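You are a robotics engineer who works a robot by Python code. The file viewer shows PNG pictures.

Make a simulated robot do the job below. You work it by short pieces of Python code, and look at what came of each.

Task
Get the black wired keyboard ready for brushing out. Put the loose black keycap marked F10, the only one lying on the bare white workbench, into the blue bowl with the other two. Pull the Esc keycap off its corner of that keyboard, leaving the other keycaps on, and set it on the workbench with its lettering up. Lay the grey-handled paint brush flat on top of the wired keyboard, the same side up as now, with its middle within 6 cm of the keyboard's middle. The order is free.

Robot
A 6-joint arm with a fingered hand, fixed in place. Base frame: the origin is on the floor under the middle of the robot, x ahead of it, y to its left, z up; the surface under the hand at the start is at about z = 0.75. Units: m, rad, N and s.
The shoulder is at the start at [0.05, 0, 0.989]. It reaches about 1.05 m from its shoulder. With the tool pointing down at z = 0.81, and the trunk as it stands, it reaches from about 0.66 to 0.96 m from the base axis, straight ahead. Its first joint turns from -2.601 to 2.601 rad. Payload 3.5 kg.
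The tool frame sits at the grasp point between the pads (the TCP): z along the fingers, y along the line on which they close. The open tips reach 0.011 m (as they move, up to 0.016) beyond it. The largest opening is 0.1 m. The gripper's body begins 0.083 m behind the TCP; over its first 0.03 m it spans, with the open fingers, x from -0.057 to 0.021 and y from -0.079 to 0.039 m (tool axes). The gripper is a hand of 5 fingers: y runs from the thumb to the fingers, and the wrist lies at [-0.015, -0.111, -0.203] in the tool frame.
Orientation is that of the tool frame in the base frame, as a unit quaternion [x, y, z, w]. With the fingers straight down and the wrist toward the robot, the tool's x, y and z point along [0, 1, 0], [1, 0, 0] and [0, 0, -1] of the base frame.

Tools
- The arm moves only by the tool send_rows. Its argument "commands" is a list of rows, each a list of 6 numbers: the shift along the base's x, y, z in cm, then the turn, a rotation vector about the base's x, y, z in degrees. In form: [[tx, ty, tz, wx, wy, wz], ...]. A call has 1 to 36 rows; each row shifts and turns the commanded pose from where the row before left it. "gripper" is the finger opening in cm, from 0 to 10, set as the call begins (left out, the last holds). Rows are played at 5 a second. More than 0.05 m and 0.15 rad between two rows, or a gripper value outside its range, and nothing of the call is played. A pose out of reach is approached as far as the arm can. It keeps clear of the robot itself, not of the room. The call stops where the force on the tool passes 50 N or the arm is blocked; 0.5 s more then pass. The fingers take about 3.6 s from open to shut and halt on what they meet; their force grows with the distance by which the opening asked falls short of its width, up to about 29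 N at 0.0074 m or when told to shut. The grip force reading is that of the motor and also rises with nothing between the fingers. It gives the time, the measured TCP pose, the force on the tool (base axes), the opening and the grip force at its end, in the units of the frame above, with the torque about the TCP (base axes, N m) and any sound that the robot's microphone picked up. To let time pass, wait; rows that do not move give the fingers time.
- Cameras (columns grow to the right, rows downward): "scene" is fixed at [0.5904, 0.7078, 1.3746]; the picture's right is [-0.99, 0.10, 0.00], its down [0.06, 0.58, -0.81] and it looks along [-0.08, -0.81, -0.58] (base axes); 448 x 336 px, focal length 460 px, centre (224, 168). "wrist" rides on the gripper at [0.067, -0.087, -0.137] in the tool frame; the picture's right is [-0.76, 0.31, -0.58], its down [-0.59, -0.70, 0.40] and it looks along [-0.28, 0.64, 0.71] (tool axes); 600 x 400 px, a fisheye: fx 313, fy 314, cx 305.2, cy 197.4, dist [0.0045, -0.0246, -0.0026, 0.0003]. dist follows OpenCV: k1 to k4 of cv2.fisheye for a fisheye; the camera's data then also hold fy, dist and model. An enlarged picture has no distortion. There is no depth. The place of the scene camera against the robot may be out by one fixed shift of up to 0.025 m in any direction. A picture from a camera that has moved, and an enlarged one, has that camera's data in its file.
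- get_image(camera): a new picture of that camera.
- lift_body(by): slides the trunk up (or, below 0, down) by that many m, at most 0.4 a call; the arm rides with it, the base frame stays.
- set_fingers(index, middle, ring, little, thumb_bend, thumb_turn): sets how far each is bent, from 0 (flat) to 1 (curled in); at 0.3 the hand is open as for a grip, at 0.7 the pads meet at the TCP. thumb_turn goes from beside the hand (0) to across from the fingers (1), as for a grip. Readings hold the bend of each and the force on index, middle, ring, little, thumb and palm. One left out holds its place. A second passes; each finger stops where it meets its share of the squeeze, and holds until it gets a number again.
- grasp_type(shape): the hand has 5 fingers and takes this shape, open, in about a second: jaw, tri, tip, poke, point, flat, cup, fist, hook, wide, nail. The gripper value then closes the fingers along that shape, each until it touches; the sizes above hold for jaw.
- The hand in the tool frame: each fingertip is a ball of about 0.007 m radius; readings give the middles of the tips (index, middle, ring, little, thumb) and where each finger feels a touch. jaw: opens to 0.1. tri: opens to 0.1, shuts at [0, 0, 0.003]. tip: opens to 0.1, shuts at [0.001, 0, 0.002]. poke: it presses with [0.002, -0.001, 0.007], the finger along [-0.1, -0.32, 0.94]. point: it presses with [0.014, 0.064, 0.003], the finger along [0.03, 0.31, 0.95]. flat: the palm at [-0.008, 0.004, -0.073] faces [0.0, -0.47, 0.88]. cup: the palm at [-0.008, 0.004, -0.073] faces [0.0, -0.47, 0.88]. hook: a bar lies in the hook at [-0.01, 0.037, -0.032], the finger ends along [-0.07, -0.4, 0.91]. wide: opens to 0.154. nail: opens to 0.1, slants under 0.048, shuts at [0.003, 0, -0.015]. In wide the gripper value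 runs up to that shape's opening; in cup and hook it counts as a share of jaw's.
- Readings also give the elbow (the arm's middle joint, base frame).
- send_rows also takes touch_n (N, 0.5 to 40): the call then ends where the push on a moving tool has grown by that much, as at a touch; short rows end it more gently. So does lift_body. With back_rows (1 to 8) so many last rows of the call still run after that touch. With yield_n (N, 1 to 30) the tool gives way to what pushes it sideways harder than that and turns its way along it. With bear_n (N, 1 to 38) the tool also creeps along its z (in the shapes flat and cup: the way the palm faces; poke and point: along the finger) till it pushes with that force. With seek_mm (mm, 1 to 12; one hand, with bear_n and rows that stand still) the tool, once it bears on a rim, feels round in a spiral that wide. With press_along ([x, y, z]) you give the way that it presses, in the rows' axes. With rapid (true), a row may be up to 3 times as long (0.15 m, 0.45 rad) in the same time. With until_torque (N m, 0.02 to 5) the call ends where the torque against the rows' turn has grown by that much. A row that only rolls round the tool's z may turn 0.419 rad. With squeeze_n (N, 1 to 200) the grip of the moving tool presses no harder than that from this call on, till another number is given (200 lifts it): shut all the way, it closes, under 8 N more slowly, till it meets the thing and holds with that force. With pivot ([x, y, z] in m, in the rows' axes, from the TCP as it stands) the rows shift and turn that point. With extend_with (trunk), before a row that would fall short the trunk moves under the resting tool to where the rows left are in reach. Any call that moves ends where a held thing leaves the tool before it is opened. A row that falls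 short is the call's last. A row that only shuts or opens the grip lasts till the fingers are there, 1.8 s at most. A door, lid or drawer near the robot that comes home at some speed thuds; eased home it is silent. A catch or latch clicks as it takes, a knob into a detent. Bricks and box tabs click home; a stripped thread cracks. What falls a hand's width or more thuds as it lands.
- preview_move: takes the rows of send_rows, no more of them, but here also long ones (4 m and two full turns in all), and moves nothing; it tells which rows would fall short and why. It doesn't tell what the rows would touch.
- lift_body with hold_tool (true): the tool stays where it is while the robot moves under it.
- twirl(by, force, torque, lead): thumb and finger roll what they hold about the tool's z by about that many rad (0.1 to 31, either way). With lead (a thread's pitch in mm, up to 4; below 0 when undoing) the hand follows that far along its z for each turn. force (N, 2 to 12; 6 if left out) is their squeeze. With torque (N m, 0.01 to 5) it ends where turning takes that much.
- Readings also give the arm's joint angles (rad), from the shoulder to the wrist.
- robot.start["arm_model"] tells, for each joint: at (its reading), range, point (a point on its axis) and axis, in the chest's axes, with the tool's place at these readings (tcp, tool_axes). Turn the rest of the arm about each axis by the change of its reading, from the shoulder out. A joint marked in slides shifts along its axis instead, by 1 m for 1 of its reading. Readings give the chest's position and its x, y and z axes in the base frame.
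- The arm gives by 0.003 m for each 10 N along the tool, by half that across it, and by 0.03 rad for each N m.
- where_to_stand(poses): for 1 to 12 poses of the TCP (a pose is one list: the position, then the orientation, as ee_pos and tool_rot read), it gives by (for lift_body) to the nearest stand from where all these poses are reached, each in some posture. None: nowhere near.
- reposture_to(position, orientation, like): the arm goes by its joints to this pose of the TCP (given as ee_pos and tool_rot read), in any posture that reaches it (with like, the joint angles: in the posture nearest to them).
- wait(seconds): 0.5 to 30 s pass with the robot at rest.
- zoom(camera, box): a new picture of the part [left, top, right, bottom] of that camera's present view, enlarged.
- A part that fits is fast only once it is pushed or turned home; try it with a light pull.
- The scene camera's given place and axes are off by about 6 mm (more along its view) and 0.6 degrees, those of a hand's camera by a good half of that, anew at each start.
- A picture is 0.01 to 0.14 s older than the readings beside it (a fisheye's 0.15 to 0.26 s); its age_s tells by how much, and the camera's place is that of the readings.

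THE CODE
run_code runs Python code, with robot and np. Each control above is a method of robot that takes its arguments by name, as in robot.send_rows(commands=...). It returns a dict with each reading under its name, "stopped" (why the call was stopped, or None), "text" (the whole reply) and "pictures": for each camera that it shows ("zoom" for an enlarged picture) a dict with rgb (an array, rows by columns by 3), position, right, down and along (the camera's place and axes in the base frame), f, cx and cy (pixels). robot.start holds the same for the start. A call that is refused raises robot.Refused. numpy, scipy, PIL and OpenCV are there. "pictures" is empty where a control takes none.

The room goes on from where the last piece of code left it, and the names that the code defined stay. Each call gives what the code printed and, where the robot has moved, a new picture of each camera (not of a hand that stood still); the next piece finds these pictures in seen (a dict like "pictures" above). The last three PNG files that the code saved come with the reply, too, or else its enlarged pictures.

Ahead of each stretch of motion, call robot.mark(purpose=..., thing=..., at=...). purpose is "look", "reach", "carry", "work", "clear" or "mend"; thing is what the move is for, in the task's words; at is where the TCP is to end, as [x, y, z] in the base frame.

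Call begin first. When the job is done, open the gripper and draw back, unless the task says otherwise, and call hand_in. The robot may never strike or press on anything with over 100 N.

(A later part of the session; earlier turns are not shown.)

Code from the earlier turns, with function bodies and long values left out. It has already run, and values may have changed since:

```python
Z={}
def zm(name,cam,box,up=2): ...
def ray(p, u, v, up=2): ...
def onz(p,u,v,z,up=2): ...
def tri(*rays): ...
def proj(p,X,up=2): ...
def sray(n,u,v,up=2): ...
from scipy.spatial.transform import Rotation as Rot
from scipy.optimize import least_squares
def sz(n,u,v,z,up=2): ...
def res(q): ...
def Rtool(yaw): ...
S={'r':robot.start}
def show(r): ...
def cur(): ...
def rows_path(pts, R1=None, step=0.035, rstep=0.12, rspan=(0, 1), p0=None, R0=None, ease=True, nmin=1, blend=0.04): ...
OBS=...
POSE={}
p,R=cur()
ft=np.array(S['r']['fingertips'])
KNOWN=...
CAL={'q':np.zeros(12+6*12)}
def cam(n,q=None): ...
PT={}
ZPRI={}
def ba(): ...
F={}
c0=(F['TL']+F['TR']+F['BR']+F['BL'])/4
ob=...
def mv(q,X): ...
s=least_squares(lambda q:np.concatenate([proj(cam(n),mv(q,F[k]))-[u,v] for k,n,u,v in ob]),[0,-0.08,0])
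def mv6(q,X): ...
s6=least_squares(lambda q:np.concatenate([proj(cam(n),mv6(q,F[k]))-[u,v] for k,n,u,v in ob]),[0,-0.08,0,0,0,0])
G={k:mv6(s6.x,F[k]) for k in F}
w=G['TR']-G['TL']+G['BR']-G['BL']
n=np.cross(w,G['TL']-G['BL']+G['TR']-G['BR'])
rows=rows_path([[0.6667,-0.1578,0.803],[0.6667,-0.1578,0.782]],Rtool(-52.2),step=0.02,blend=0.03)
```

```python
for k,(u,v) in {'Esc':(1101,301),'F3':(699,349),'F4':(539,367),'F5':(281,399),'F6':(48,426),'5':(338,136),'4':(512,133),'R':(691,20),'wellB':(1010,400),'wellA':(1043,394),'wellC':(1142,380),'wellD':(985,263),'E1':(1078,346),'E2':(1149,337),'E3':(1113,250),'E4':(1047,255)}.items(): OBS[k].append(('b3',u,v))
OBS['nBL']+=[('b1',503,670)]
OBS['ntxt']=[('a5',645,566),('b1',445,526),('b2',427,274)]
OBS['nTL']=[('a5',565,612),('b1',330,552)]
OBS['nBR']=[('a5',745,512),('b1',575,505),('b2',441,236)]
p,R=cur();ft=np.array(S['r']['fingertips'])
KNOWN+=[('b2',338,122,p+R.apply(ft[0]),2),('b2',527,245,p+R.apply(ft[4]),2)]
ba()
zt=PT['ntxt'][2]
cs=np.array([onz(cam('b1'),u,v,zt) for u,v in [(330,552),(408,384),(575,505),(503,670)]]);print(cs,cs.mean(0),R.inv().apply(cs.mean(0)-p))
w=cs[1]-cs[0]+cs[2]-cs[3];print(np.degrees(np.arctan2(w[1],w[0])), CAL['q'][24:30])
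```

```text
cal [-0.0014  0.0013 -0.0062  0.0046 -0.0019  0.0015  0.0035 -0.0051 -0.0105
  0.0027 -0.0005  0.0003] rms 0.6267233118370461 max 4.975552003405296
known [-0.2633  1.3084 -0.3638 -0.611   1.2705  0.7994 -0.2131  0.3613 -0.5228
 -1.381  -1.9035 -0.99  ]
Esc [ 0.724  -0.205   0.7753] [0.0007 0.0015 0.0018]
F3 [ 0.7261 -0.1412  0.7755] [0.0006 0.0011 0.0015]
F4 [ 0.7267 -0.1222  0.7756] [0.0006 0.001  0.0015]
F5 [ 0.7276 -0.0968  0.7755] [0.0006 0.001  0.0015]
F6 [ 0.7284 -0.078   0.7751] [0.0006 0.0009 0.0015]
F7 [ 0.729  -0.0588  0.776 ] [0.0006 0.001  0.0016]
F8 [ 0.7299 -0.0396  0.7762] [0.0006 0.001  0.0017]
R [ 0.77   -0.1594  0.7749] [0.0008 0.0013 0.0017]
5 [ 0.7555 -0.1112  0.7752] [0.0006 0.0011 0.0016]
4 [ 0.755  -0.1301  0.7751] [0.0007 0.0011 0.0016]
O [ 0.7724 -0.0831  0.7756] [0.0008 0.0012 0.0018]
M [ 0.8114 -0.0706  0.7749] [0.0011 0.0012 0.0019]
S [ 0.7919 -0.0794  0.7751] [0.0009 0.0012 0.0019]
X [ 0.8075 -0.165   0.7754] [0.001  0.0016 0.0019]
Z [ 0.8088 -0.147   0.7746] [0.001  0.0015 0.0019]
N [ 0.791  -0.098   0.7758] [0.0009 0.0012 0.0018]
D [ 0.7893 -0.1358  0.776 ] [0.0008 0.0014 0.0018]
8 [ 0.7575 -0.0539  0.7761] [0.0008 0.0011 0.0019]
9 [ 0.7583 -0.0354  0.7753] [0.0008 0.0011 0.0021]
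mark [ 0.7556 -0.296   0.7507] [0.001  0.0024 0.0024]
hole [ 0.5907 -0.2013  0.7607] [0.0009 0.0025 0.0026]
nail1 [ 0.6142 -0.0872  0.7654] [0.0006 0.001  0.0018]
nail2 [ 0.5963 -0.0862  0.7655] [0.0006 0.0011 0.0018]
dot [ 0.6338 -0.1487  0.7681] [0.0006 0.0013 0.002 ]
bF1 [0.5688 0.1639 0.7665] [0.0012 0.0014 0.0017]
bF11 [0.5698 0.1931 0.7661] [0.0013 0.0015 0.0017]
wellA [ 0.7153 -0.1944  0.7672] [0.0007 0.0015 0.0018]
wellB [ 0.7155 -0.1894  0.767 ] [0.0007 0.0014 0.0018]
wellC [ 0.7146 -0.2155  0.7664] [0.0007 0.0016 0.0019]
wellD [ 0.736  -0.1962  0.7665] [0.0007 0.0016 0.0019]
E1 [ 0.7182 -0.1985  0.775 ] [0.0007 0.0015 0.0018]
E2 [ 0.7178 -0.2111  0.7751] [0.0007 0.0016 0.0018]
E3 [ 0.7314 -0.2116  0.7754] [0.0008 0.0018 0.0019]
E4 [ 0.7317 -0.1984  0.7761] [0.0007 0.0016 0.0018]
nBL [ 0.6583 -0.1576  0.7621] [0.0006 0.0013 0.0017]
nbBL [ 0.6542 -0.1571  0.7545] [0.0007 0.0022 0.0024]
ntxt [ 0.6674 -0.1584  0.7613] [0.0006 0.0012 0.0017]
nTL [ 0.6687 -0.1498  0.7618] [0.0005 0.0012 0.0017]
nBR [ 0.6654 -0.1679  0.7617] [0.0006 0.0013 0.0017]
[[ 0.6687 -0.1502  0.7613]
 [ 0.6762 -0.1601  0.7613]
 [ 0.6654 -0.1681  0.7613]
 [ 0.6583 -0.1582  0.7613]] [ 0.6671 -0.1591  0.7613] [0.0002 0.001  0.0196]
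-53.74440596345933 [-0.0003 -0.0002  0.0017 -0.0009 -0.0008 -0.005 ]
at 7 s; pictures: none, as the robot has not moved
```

```python
show(robot.send_rows(commands=[[0.01,-0.01,-0.5,0,0,-0.2]]*4,touch_n=2.5))
if S['r']['stopped'] is None:
    show(robot.send_rows(commands=[[0]*6],gripper=0,squeeze_n=8))
print(S['r']['text'])
zm('c1','wrist',[260,210,360,320])
zm('c2','scene',[130,155,180,192])
```

```text
stopped stopped in row 4: the force on the tool changed by as much as was asked; the commanded pose now lies on the row's line, as far along as the tool got
time_s 8.8
ee_pos [0.6668, -0.1589, 0.7629]
tool_rot [0.948, 0.319, -0.002, 0.001]
wrist_force [-0.1, 0.6, -0.7]
ft_torque [0.0, 0.01, -0.02]
finger_gap 0.0342
gripper_force 0.1
bend [0.57, 0.91, 0.94, 0.96, 0.57, 1.0]
finger forces [0.0, 0.0, 0.1, 0.1, 0.1, 0.0]
fingertips [[-0.0003, 0.0228, 0.0038], [-0.0082, -0.0109, -0.0319], [-0.0238, -0.0164, -0.0411], [-0.0334, -0.0156, -0.0477], [0.0002, -0.0235, 0.0033]]
joint angles [0.147, 1.529, 0.0, 0.065, -0.496, -1.093, 0.908]
joints allow a turn about the tool's z of [1.571, -2.967]
stopped in row 4 the force on the tool changed by as much as was asked; the commanded pose now lies on the row's line, as far along as the tool got
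time_s: 8.8
ee_pos: [0.6668, -0.1589, 0.7629]
tool_rot: [0.948, 0.319, -0.002, 0.001]
wrist_force: [-0.1, 0.6, -0.7]
ft_torque: [0.0, 0.01, -0.02]
finger_gap: 0.0342
gripper_force: 0.1
shape: tip
bend: [0.57, 0.91, 0.94, 0.96, 0.57, 1.0]
finger forces: [0.0, 0.0, 0.1, 0.1, 0.1, 0.0]
fingertips: [[-0.0003, 0.0228, 0.0038], [-0.0082, -0.0109, -0.0319], [-0.0238, -0.0164, -0.0411], [-0.0334, -0.0156, -0.0477], [0.0002, -0.0235, 0.0033]]
joint angles: [0.147, 1.529, 0.0, 0.065, -0.496, -1.093, 0.908]
elbow: [0.4906, -0.0655, 0.97]
joints allow a turn about the tool's z of: [1.571, -2.967]
trunk travel left (down, up): [-0.484, 0.226]
chest position: [0.0008, 0.0005, 0.9886]
chest axes: [[1.0, 0.0, -0.0007], [0.0, 1.0, -0.0004], [0.0007, 0.0004, 1.0]]
stopped in row 4: the force on the tool changed by as much as was asked; the commanded pose now lies on the row's line, as far along as the tool got
c1 {'position': array([ 0.6692, -0.0495,  0.8999]), 'right': array([-0.4171, -0.7014,  0.5779]), 'down': array([-0.8949,  0.2059, -0.3958]), 'along': array([ 0.1587, -0.6823, -0.7136]), 'f': 1596.9, 'cx': 273.1, 'cy': -64.4, 'age_s': 0.2, 'rgb': (600, 600, 3)}
c2 {'position': array([0.5904, 0.7078, 1.3746]), 'right': array([-0.9949,  0.1007,  0.    ]), 'down': array([ 0.0584,  0.5773, -0.8144]), 'along': array([-0.082 , -0.8103, -0.5803]), 'f': 4124.5, 'cx': 842.2, 'cy': 118.7, 'age_s': 0.106, 'rgb': (336, 448, 3)}
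at 9 s; pictures: scene, wrist, c1.png, c2.png
```

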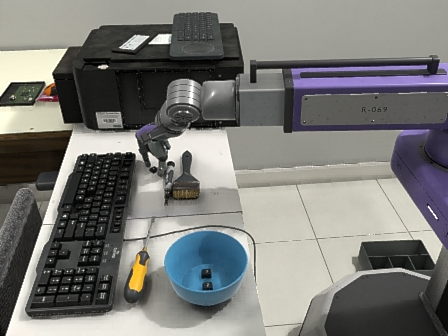

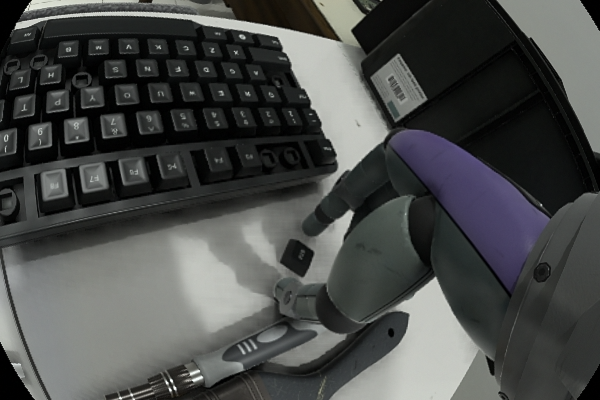

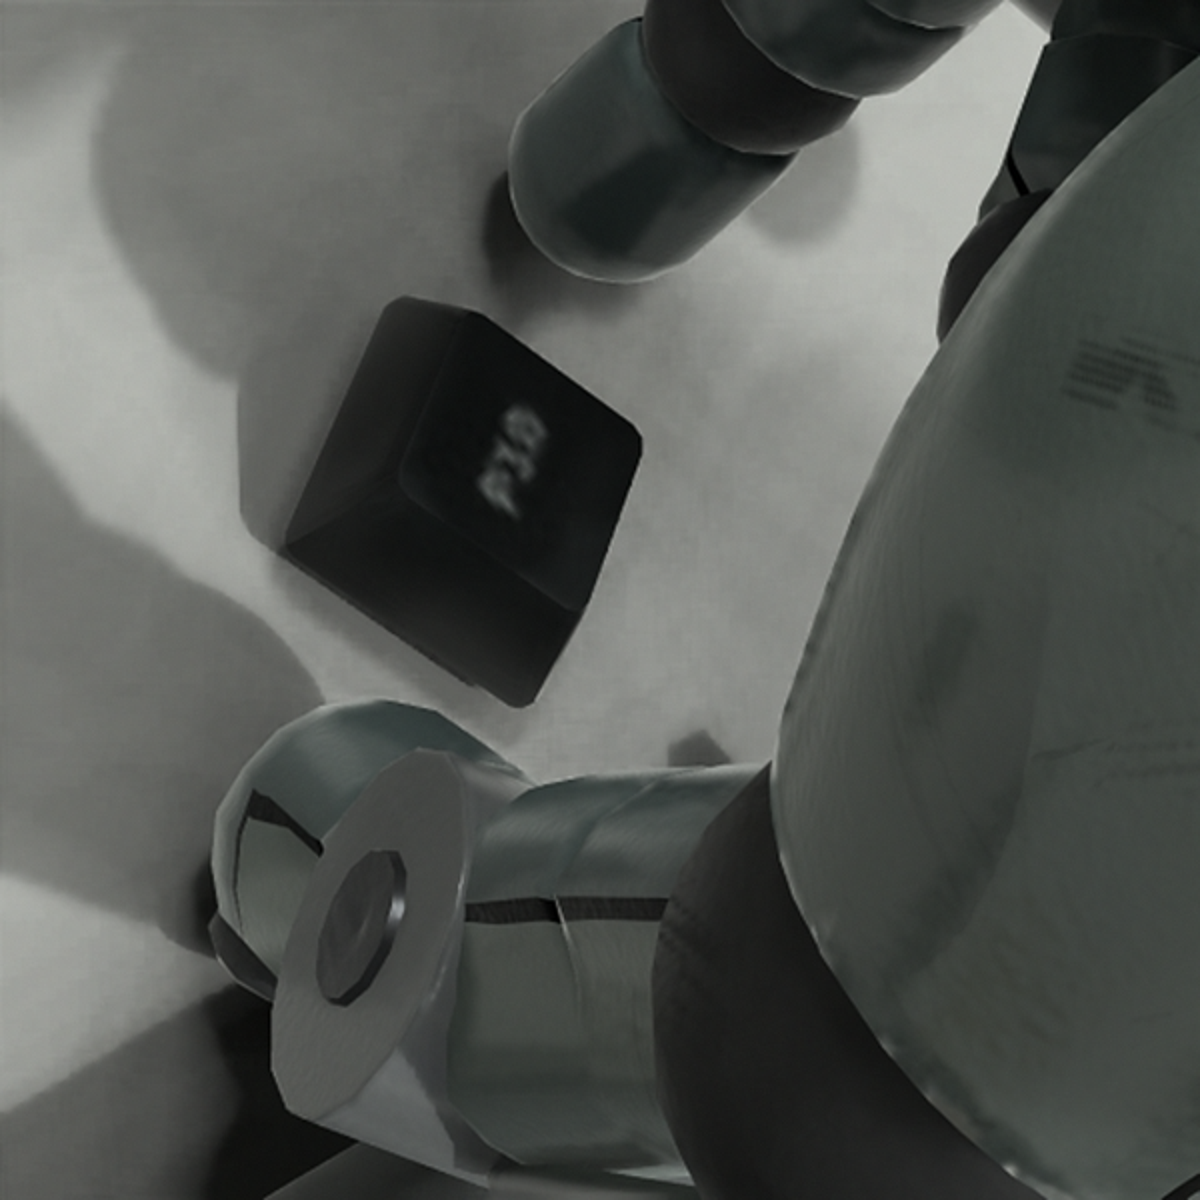

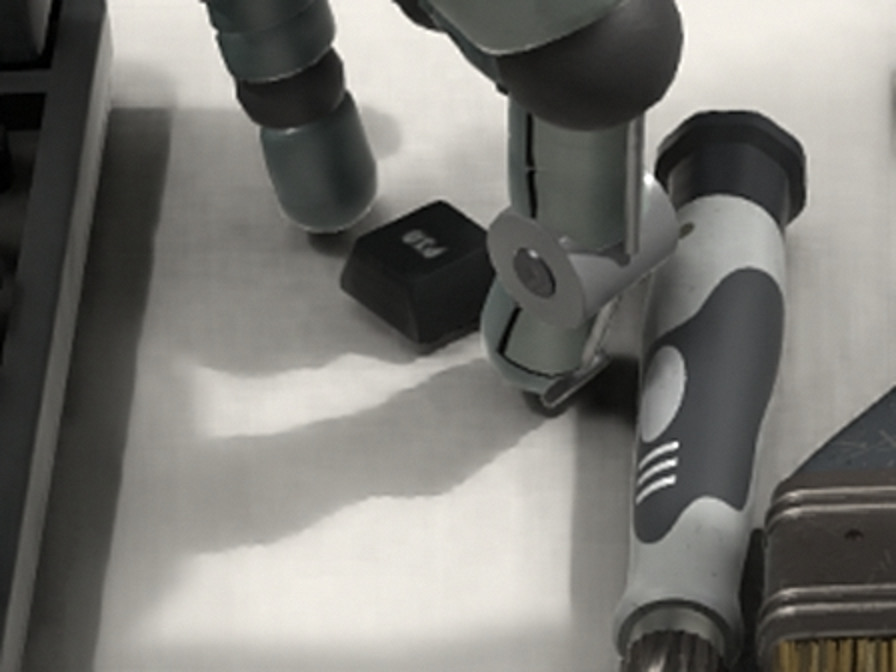

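```python
show(robot.send_rows(commands=[[0]*6],gripper=0,squeeze_n=8))
print(S['r']['text'])
zm('c1','wrist',[260,210,360,320])
zm('c2','scene',[130,155,180,192])
```

```text
stopped None
time_s 11.0
ee_pos [0.667, -0.1591, 0.763]
tool_rot [0.948, 0.319, -0.002, 0.002]
wrist_force [0.8, 0.0, 0.4]
ft_torque [-0.01, 0.04, -0.02]
finger_gap 0.011
gripper_force 7.7
bend [0.65, 0.96, 0.98, 1.0, 0.66, 1.0]
finger forces [5.7, 0.0, 0.0, 0.1, 5.1, 0.0]
fingertips [[0.0005, 0.0126, 0.0034], [-0.0077, -0.0153, -0.0396], [-0.0234, -0.0192, -0.0472], [-0.0321, -0.0185, -0.0561], [-0.0008, -0.0106, 0.0014]]
joint angles [0.147, 1.529, 0.0, 0.065, -0.496, -1.093, 0.909]
mean force [-0.33, 0.1, 0.53]
touch [[0.0001, 0.0089, 0.0039], None, None, None, [-0.0008, -0.0059, 0.0043]]
joints allow a turn about the tool's z of [1.571, -2.967]
time_s: 11.0
ee_pos: [0.667, -0.1591, 0.763]
tool_rot: [0.948, 0.319, -0.002, 0.002]
wrist_force: [0.8, 0.0, 0.4]
mean force: [-0.33, 0.1, 0.53]
ft_torque: [-0.01, 0.04, -0.02]
finger_gap: 0.011
gripper_force: 7.7
shape: tip
bend: [0.65, 0.96, 0.98, 1.0, 0.66, 1.0]
finger forces: [5.7, 0.0, 0.0, 0.1, 5.1, 0.0]
fingertips: [[0.0005, 0.0126, 0.0034], [-0.0077, -0.0153, -0.0396], [-0.0234, -0.0192, -0.0472], [-0.0321, -0.0185, -0.0561], [-0.0008, -0.0106, 0.0014]]
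touch: [[0.0001, 0.0089, 0.0039], -, -, -, [-0.0008, -0.0059, 0.0043]]
joint angles: [0.147, 1.529, 0.0, 0.065, -0.496, -1.093, 0.909]
elbow: [0.4906, -0.0655, 0.97]
joints allow a turn about the tool's z of: [1.571, -2.967]
trunk travel left (down, up): [-0.484, 0.226]
chest position: [0.0008, 0.0005, 0.9887]
chest axes: [[1.0, 0.0, -0.0007], [0.0, 1.0, -0.0004], [0.0007, 0.0004, 1.0]]
c1 {'position': array([ 0.6693, -0.0495,  0.8999]), 'right': array([-0.4176, -0.7008,  0.5783]), 'down': array([-0.8946,  0.2056, -0.3968]), 'along': array([ 0.1593, -0.6831, -0.7128]), 'f': 1596.9, 'cx': 273.1, 'cy': -64.4, 'age_s': 0.223, 'rgb': (600, 600, 3)}
c2 {'position': array([0.5904, 0.7078, 1.3746]), 'right': array([-0.9949,  0.1007,  0.    ]), 'down': array([ 0.0584,  0.5773, -0.8144]), 'along': array([-0.082 , -0.8103, -0.5803]), 'f': 4124.5, 'cx': 842.2, 'cy': 118.7, 'age_s': 0.13, 'rgb': (336, 448, 3)}
at 11 s; pictures: scene, wrist, c1.png, c2.png
```

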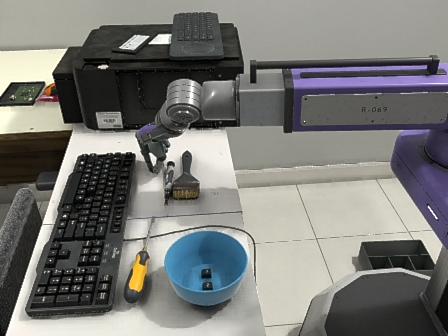

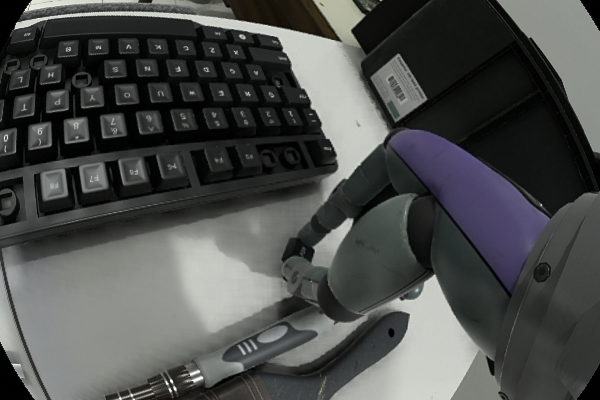

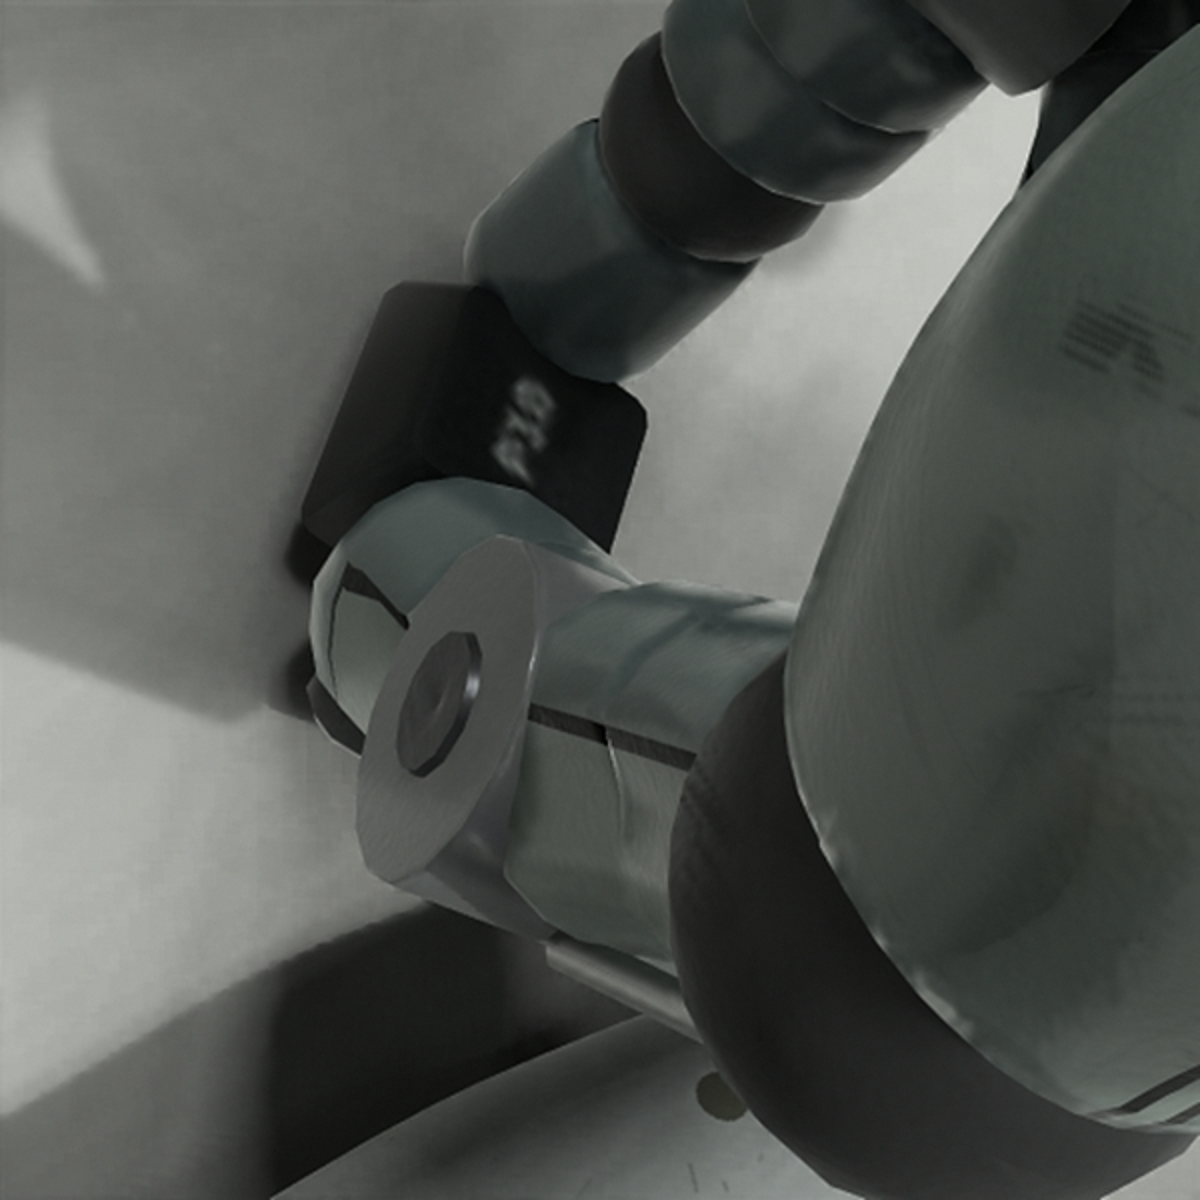

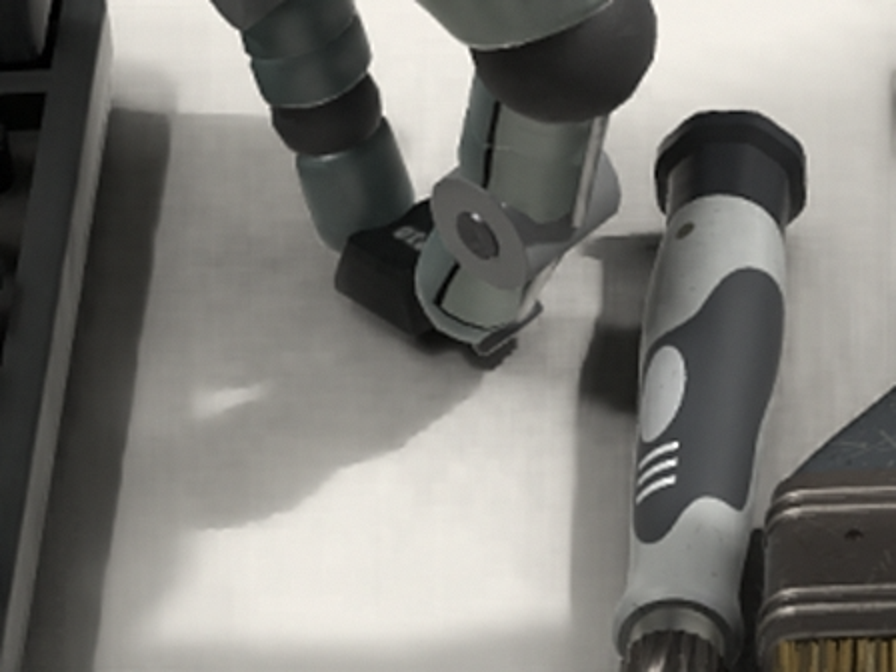

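```python
robot.mark(purpose='carry',thing='loose black keycap marked F10',at=[0.594,0.178,0.768])
p,R=cur()
rows=rows_path([[p[0],p[1],0.86],[0.594,0.178,0.865],[0.594,0.178,0.83]],Rtool(-88),step=0.035,blend=0.06,rspan=(0.1,0.9))
pv=robot.preview_move(commands=rows)['text'];print(len(rows),pv)
if pv.startswith('every'):
    show(robot.send_rows(commands=rows))
    zm('d1','wrist',[150,170,400,400]);POSE['d1']=3
    zm('d2','scene',[150,200,270,305])
```

```text
17 every row is in reach
fingertips at the last pose, as now bent (base frame): [[0.596, 0.165, 0.827], [0.586, 0.193, 0.87], [0.571, 0.196, 0.877], [0.562, 0.195, 0.887], [0.594, 0.189, 0.828]]
stopped None
time_s 14.8
ee_pos [0.5933, 0.1784, 0.8294]
tool_rot [1.0, 0.019, -0.001, 0.0]
wrist_force [-0.9, -0.3, -0.8]
ft_torque [0.04, -0.03, 0.02]
finger_gap 0.0158
gripper_force 7.7
bend [0.66, 1.0, 1.0, 1.0, 0.68, 1.0]
finger forces [6.8, 0.0, 0.0, 0.1, 6.8, 0.0]
fingertips [[0.0005, 0.0126, 0.0034], [-0.0076, -0.0148, -0.0492], [-0.0225, -0.0183, -0.0541], [-0.0325, -0.0171, -0.062], [0.0007, -0.0119, 0.0025]]
joint angles [-0.503, 1.646, 0.0, 0.119, -0.604, -1.906, 1.908]
touch [[0.0012, 0.0097, 0.0043], None, None, None, [0.0006, -0.0059, 0.005]]
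joints allow a turn about the tool's z of [0.175, -1.047]
d1 {'position': array([0.6579, 0.2677, 0.9669]), 'right': array([-0.744 , -0.3341,  0.5786]), 'down': array([-0.615 ,  0.6811, -0.3974]), 'along': array([-0.2613, -0.6516, -0.7122]), 'f': 585.9, 'cx': 383.3, 'cy': 78.4, 'age_s': 0.219, 'rgb': (600, 600, 3)}
d2 {'position': array([0.5904, 0.7078, 1.3746]), 'right': array([-0.9949,  0.1007,  0.    ]), 'down': array([ 0.0584,  0.5773, -0.8144]), 'along': array([-0.082 , -0.8103, -0.5803]), 'f': 1473.0, 'cx': 268.8, 'cy': -102.4, 'age_s': 0.126, 'rgb': (336, 448, 3)}
at 15 s; pictures: scene, wrist, d1.png, d2.png
```

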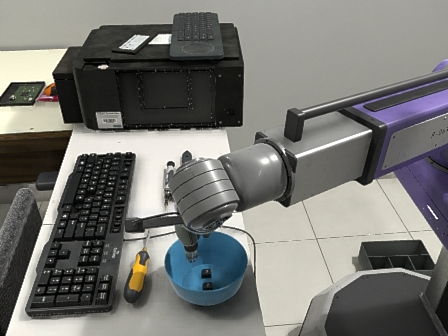

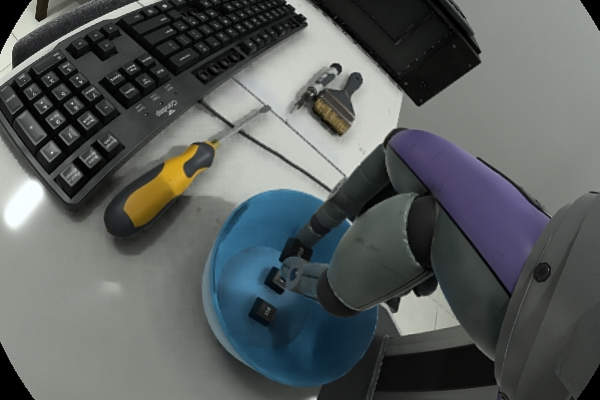

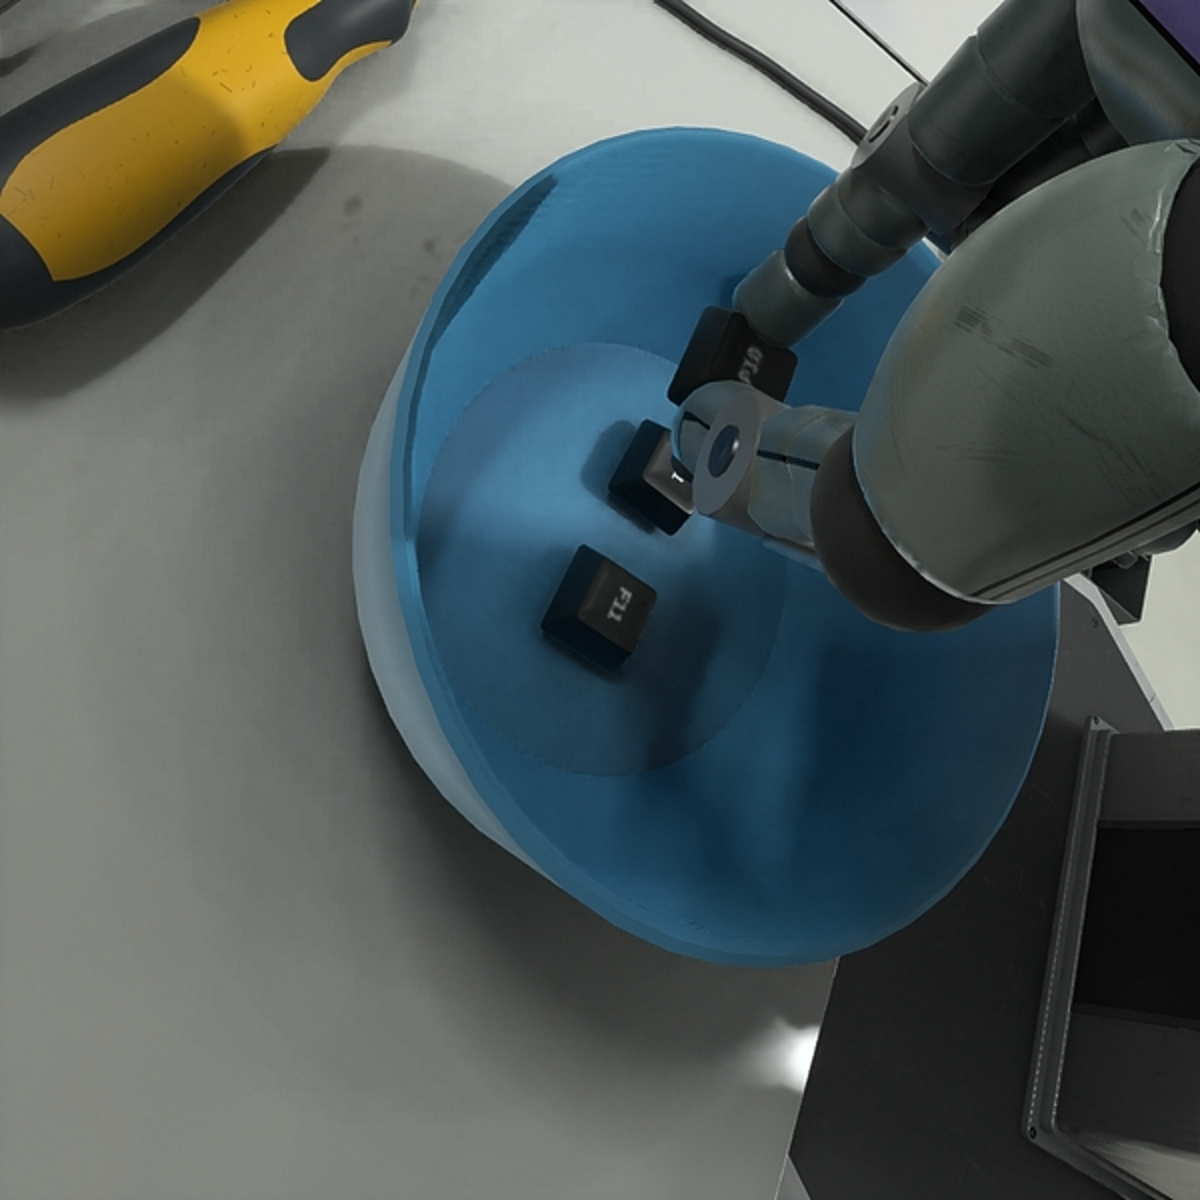

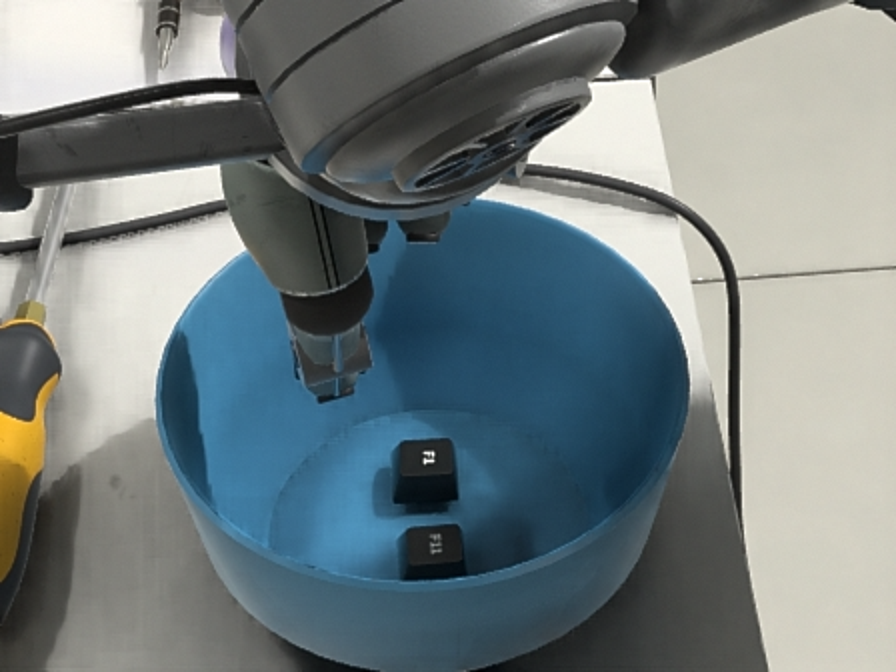

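```python
x,e=tri(ray(cam('d1'),619,605),ray(cam('w2'),35,517),ray(cam('s6'),433,522));print(x,e)
zf=x[2]-0.012
fl=np.array([onz(cam('d1'),u,v,zf) for u,v in [(590,343),(470,395),(420,520),(480,720),(610,775),(740,700),(785,590)]])
s=least_squares(lambda q:np.linalg.norm(fl[:,:2]-q[:2],axis=1)-q[2],[0.57,0.18,0.04]);print(zf,s.x,s.fun)
rows=rows_path([[0.594,0.178,0.768]],None,step=0.02,p0=np.array([0.594,0.178,0.83]),R0=cur()[1])
print(robot.preview_move(commands=rows)['text'])
```

```text
[0.5704 0.1941 0.7647] [array([-0.0016, -0.0014,  0.0012]), array([ 0.0006,  0.0001, -0.0001]), array([ 0.001 ,  0.0013, -0.0011])]
0.7526810225721402 [0.5734 0.1809 0.0417] [-0.0003  0.0005 -0.0005  0.0003  0.0001 -0.0006  0.0005]
every row is in reach
fingertips at the last pose, as now bent (base frame): [[0.596, 0.165, 0.765], [0.586, 0.193, 0.817], [0.571, 0.196, 0.822], [0.562, 0.194, 0.83], [0.595, 0.189, 0.765]]
at 15 s; pictures: scene, wrist
```

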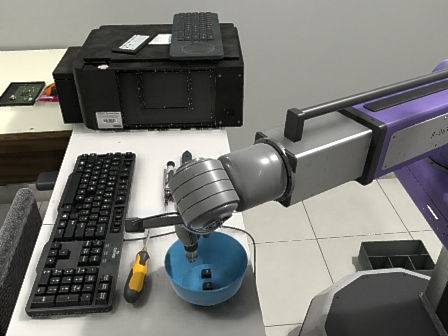

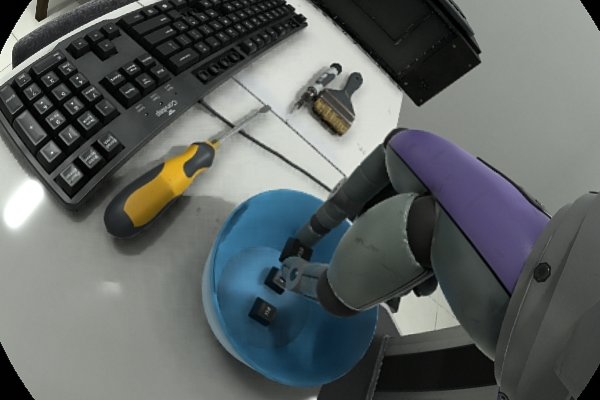

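```python
robot.mark(purpose='carry',thing='loose black keycap marked F10',at=[0.596,0.180,0.7675])
rows=rows_path([[0.596,0.180,0.7675]],None,step=0.016,p0=np.array([0.594,0.178,0.83]),R0=cur()[1])
show(robot.send_rows(commands=rows))
if S['r']['stopped'] is None:
    robot.mark(purpose='clear',thing='loose black keycap marked F10',at=[0.596,0.180,0.7675])
    show(robot.send_rows(commands=[[0]*6],gripper=3.0))
zm('d3','wrist',[220,190,380,350])
zm('d4','scene',[150,200,270,305])
```

```text
stopped None
time_s 16.4
ee_pos [0.5965, 0.1803, 0.7675]
tool_rot [1.0, 0.019, -0.001, -0.001]
wrist_force [0.8, 0.4, -0.5]
ft_torque [0.02, -0.02, -0.02]
finger_gap 0.0158
gripper_force 7.8
bend [0.66, 1.0, 1.0, 1.0, 0.68, 1.0]
finger forces [6.7, 0.0, 0.0, 0.0, 6.7, 0.0]
fingertips [[0.0005, 0.0126, 0.0034], [-0.0076, -0.0148, -0.0492], [-0.0225, -0.0183, -0.0541], [-0.0325, -0.0171, -0.062], [0.0007, -0.0119, 0.0025]]
joint angles [-0.504, 1.543, 0.0, 0.122, -0.586, -1.82, 1.969]
touch [[0.0017, 0.0087, 0.004], None, None, None, [0.0011, -0.0054, 0.0045]]
joints allow a turn about the tool's z of [0.349, -1.047]
stopped None
time_s 18.0
ee_pos [0.5954, 0.1805, 0.7678]
tool_rot [1.0, 0.019, -0.001, -0.001]
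wrist_force [-0.9, 0.3, 0.4]
ft_torque [0.03, 0.01, 0.02]
finger_gap 0.0282
gripper_force 0.1
bend [0.55, 0.93, 0.94, 0.98, 0.59, 1.0]
finger forces [0.0, 0.0, 0.0, 0.1, 0.0, 0.0]
fingertips [[0.0004, 0.0247, 0.0042], [-0.0081, -0.0137, -0.0349], [-0.0239, -0.0164, -0.0422], [-0.0334, -0.0167, -0.0518], [0.0, -0.0236, 0.0029]]
joint angles [-0.504, 1.543, 0.0, 0.12, -0.586, -1.82, 1.969]
mean force [-0.25, 0.01, -0.04]
joints allow a turn about the tool's z of [0.349, -1.047]
d3 {'position': array([0.6595, 0.2694, 0.9051]), 'right': array([-0.7432, -0.3372,  0.578 ]), 'down': array([-0.6167,  0.6801, -0.3962]), 'along': array([-0.2596, -0.651 , -0.7134]), 'f': 1051.7, 'cx': 320.2, 'cy': 26.4, 'age_s': 0.225, 'rgb': (600, 600, 3)}
d4 {'position': array([0.5904, 0.7078, 1.3746]), 'right': array([-0.9949,  0.1007,  0.    ]), 'down': array([ 0.0584,  0.5773, -0.8144]), 'along': array([-0.082 , -0.8103, -0.5803]), 'f': 1473.0, 'cx': 268.8, 'cy': -102.4, 'age_s': 0.132, 'rgb': (336, 448, 3)}
at 18 s; pictures: scene, wrist, d3.png, d4.png
```

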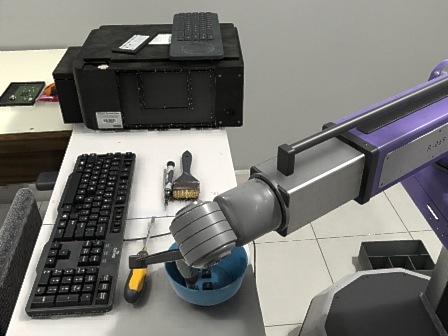

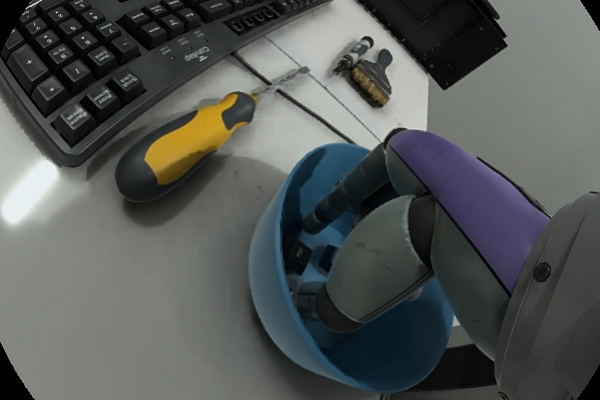

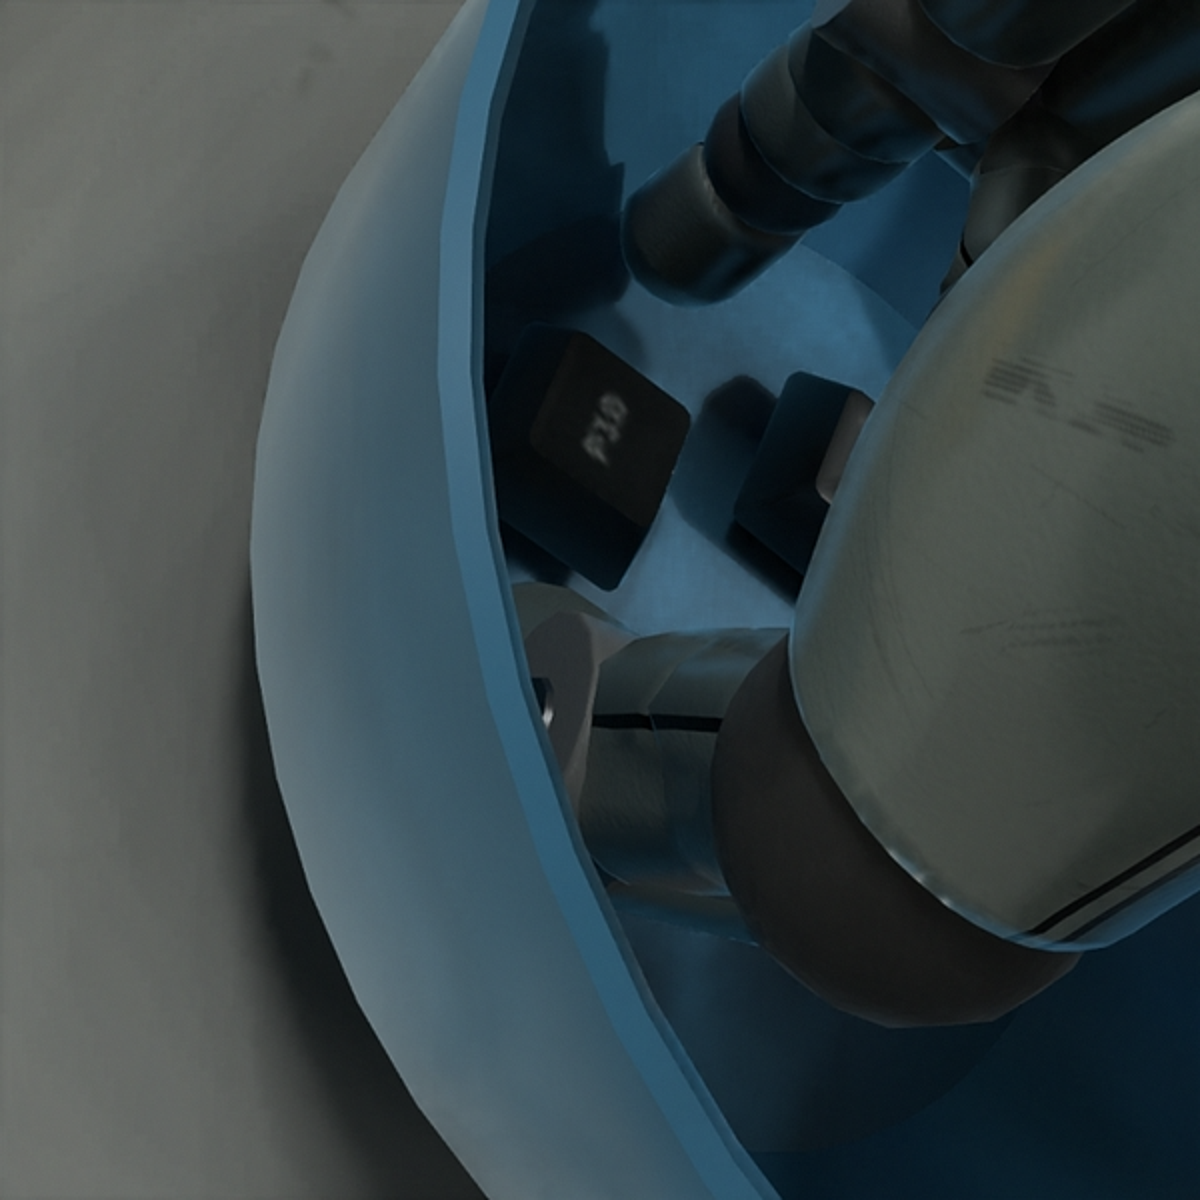

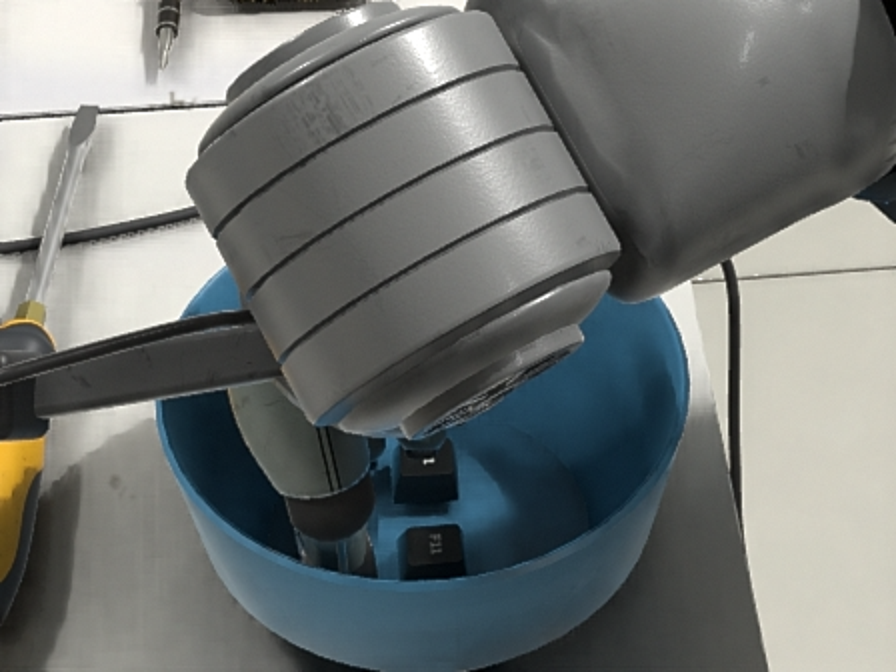

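```python
robot.mark(purpose='reach',thing='Esc keycap',at=[0.7247,-0.2052,0.779])
p0=np.array([0.596,0.180,0.7675])
rows=rows_path([[0.596,0.180,0.875],[0.7247,-0.2052,0.845],[0.7247,-0.2052,0.796]],Rtool(-92.1),step=0.035,blend=0.045,rspan=(0.25,0.9),p0=p0,R0=cur()[1])
pv=robot.preview_move(commands=rows)['text'];print(len(rows),pv)
if pv.startswith('every'):
    show(robot.send_rows(commands=rows))
    zm('e1','wrist',[245,205,345,315]);POSE['e1']=4
    zm('e2','scene',[100,125,160,170])
    zm('e3','wrist',[130,150,360,380]);POSE['e3']=4
    print(proj(cam('e1'),PT['Esc']))
```

```text
21 every row is in reach
fingertips at the last pose, as now bent (base frame): [[0.725, -0.229, 0.792], [0.718, -0.192, 0.831], [0.702, -0.187, 0.838], [0.693, -0.187, 0.847], [0.726, -0.182, 0.793]]
stopped None
time_s 22.6
ee_pos [0.7251, -0.2066, 0.7943]
tool_rot [1.0, -0.018, 0.001, 0.0]
wrist_force [0.1, -0.1, -0.2]
ft_torque [-0.01, 0.01, 0.02]
finger_gap 0.0263
gripper_force 0.1
bend [0.56, 0.91, 0.93, 0.96, 0.59, 1.0]
finger forces [0.0, 0.0, 0.1, 0.1, 0.0, 0.0]
fingertips [[0.0008, 0.022, 0.0039], [-0.0081, -0.0126, -0.0318], [-0.0239, -0.0162, -0.0392], [-0.0327, -0.0161, -0.0493], [0.0, -0.0236, 0.0029]]
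joint angles [0.143, 1.587, 0.0, 0.188, -0.641, -1.517, 1.478]
joints allow a turn about the tool's z of [0.873, -3.491]
e1 {'position': array([ 0.7943, -0.1226,  0.9332]), 'right': array([-0.768 , -0.2804,  0.5759]), 'down': array([-0.5633,  0.7236, -0.399 ]), 'along': array([-0.3048, -0.6308, -0.7136]), 'f': 1604.5, 'cx': 356.4, 'cy': -38.9, 'age_s': 0.224, 'rgb': (600, 600, 3)}
e2 {'position': array([0.5904, 0.7078, 1.3746]), 'right': array([-0.9949,  0.1007,  0.    ]), 'down': array([ 0.0584,  0.5773, -0.8144]), 'along': array([-0.082 , -0.8103, -0.5803]), 'f': 3437.1, 'cx': 925.9, 'cy': 321.1, 'age_s': 0.131, 'rgb': (336, 448, 3)}
e3 {'position': array([ 0.7943, -0.1226,  0.9332]), 'right': array([-0.768 , -0.2804,  0.5759]), 'down': array([-0.5633,  0.7236, -0.399 ]), 'along': array([-0.3048, -0.6308, -0.7136]), 'f': 641.6, 'cx': 471.1, 'cy': 109.8, 'age_s': 0.224, 'rgb': (600, 600, 3)}
[511.3364 632.2654]
at 23 s; pictures: scene, wrist, e1.png, e2.png, e3.png
```

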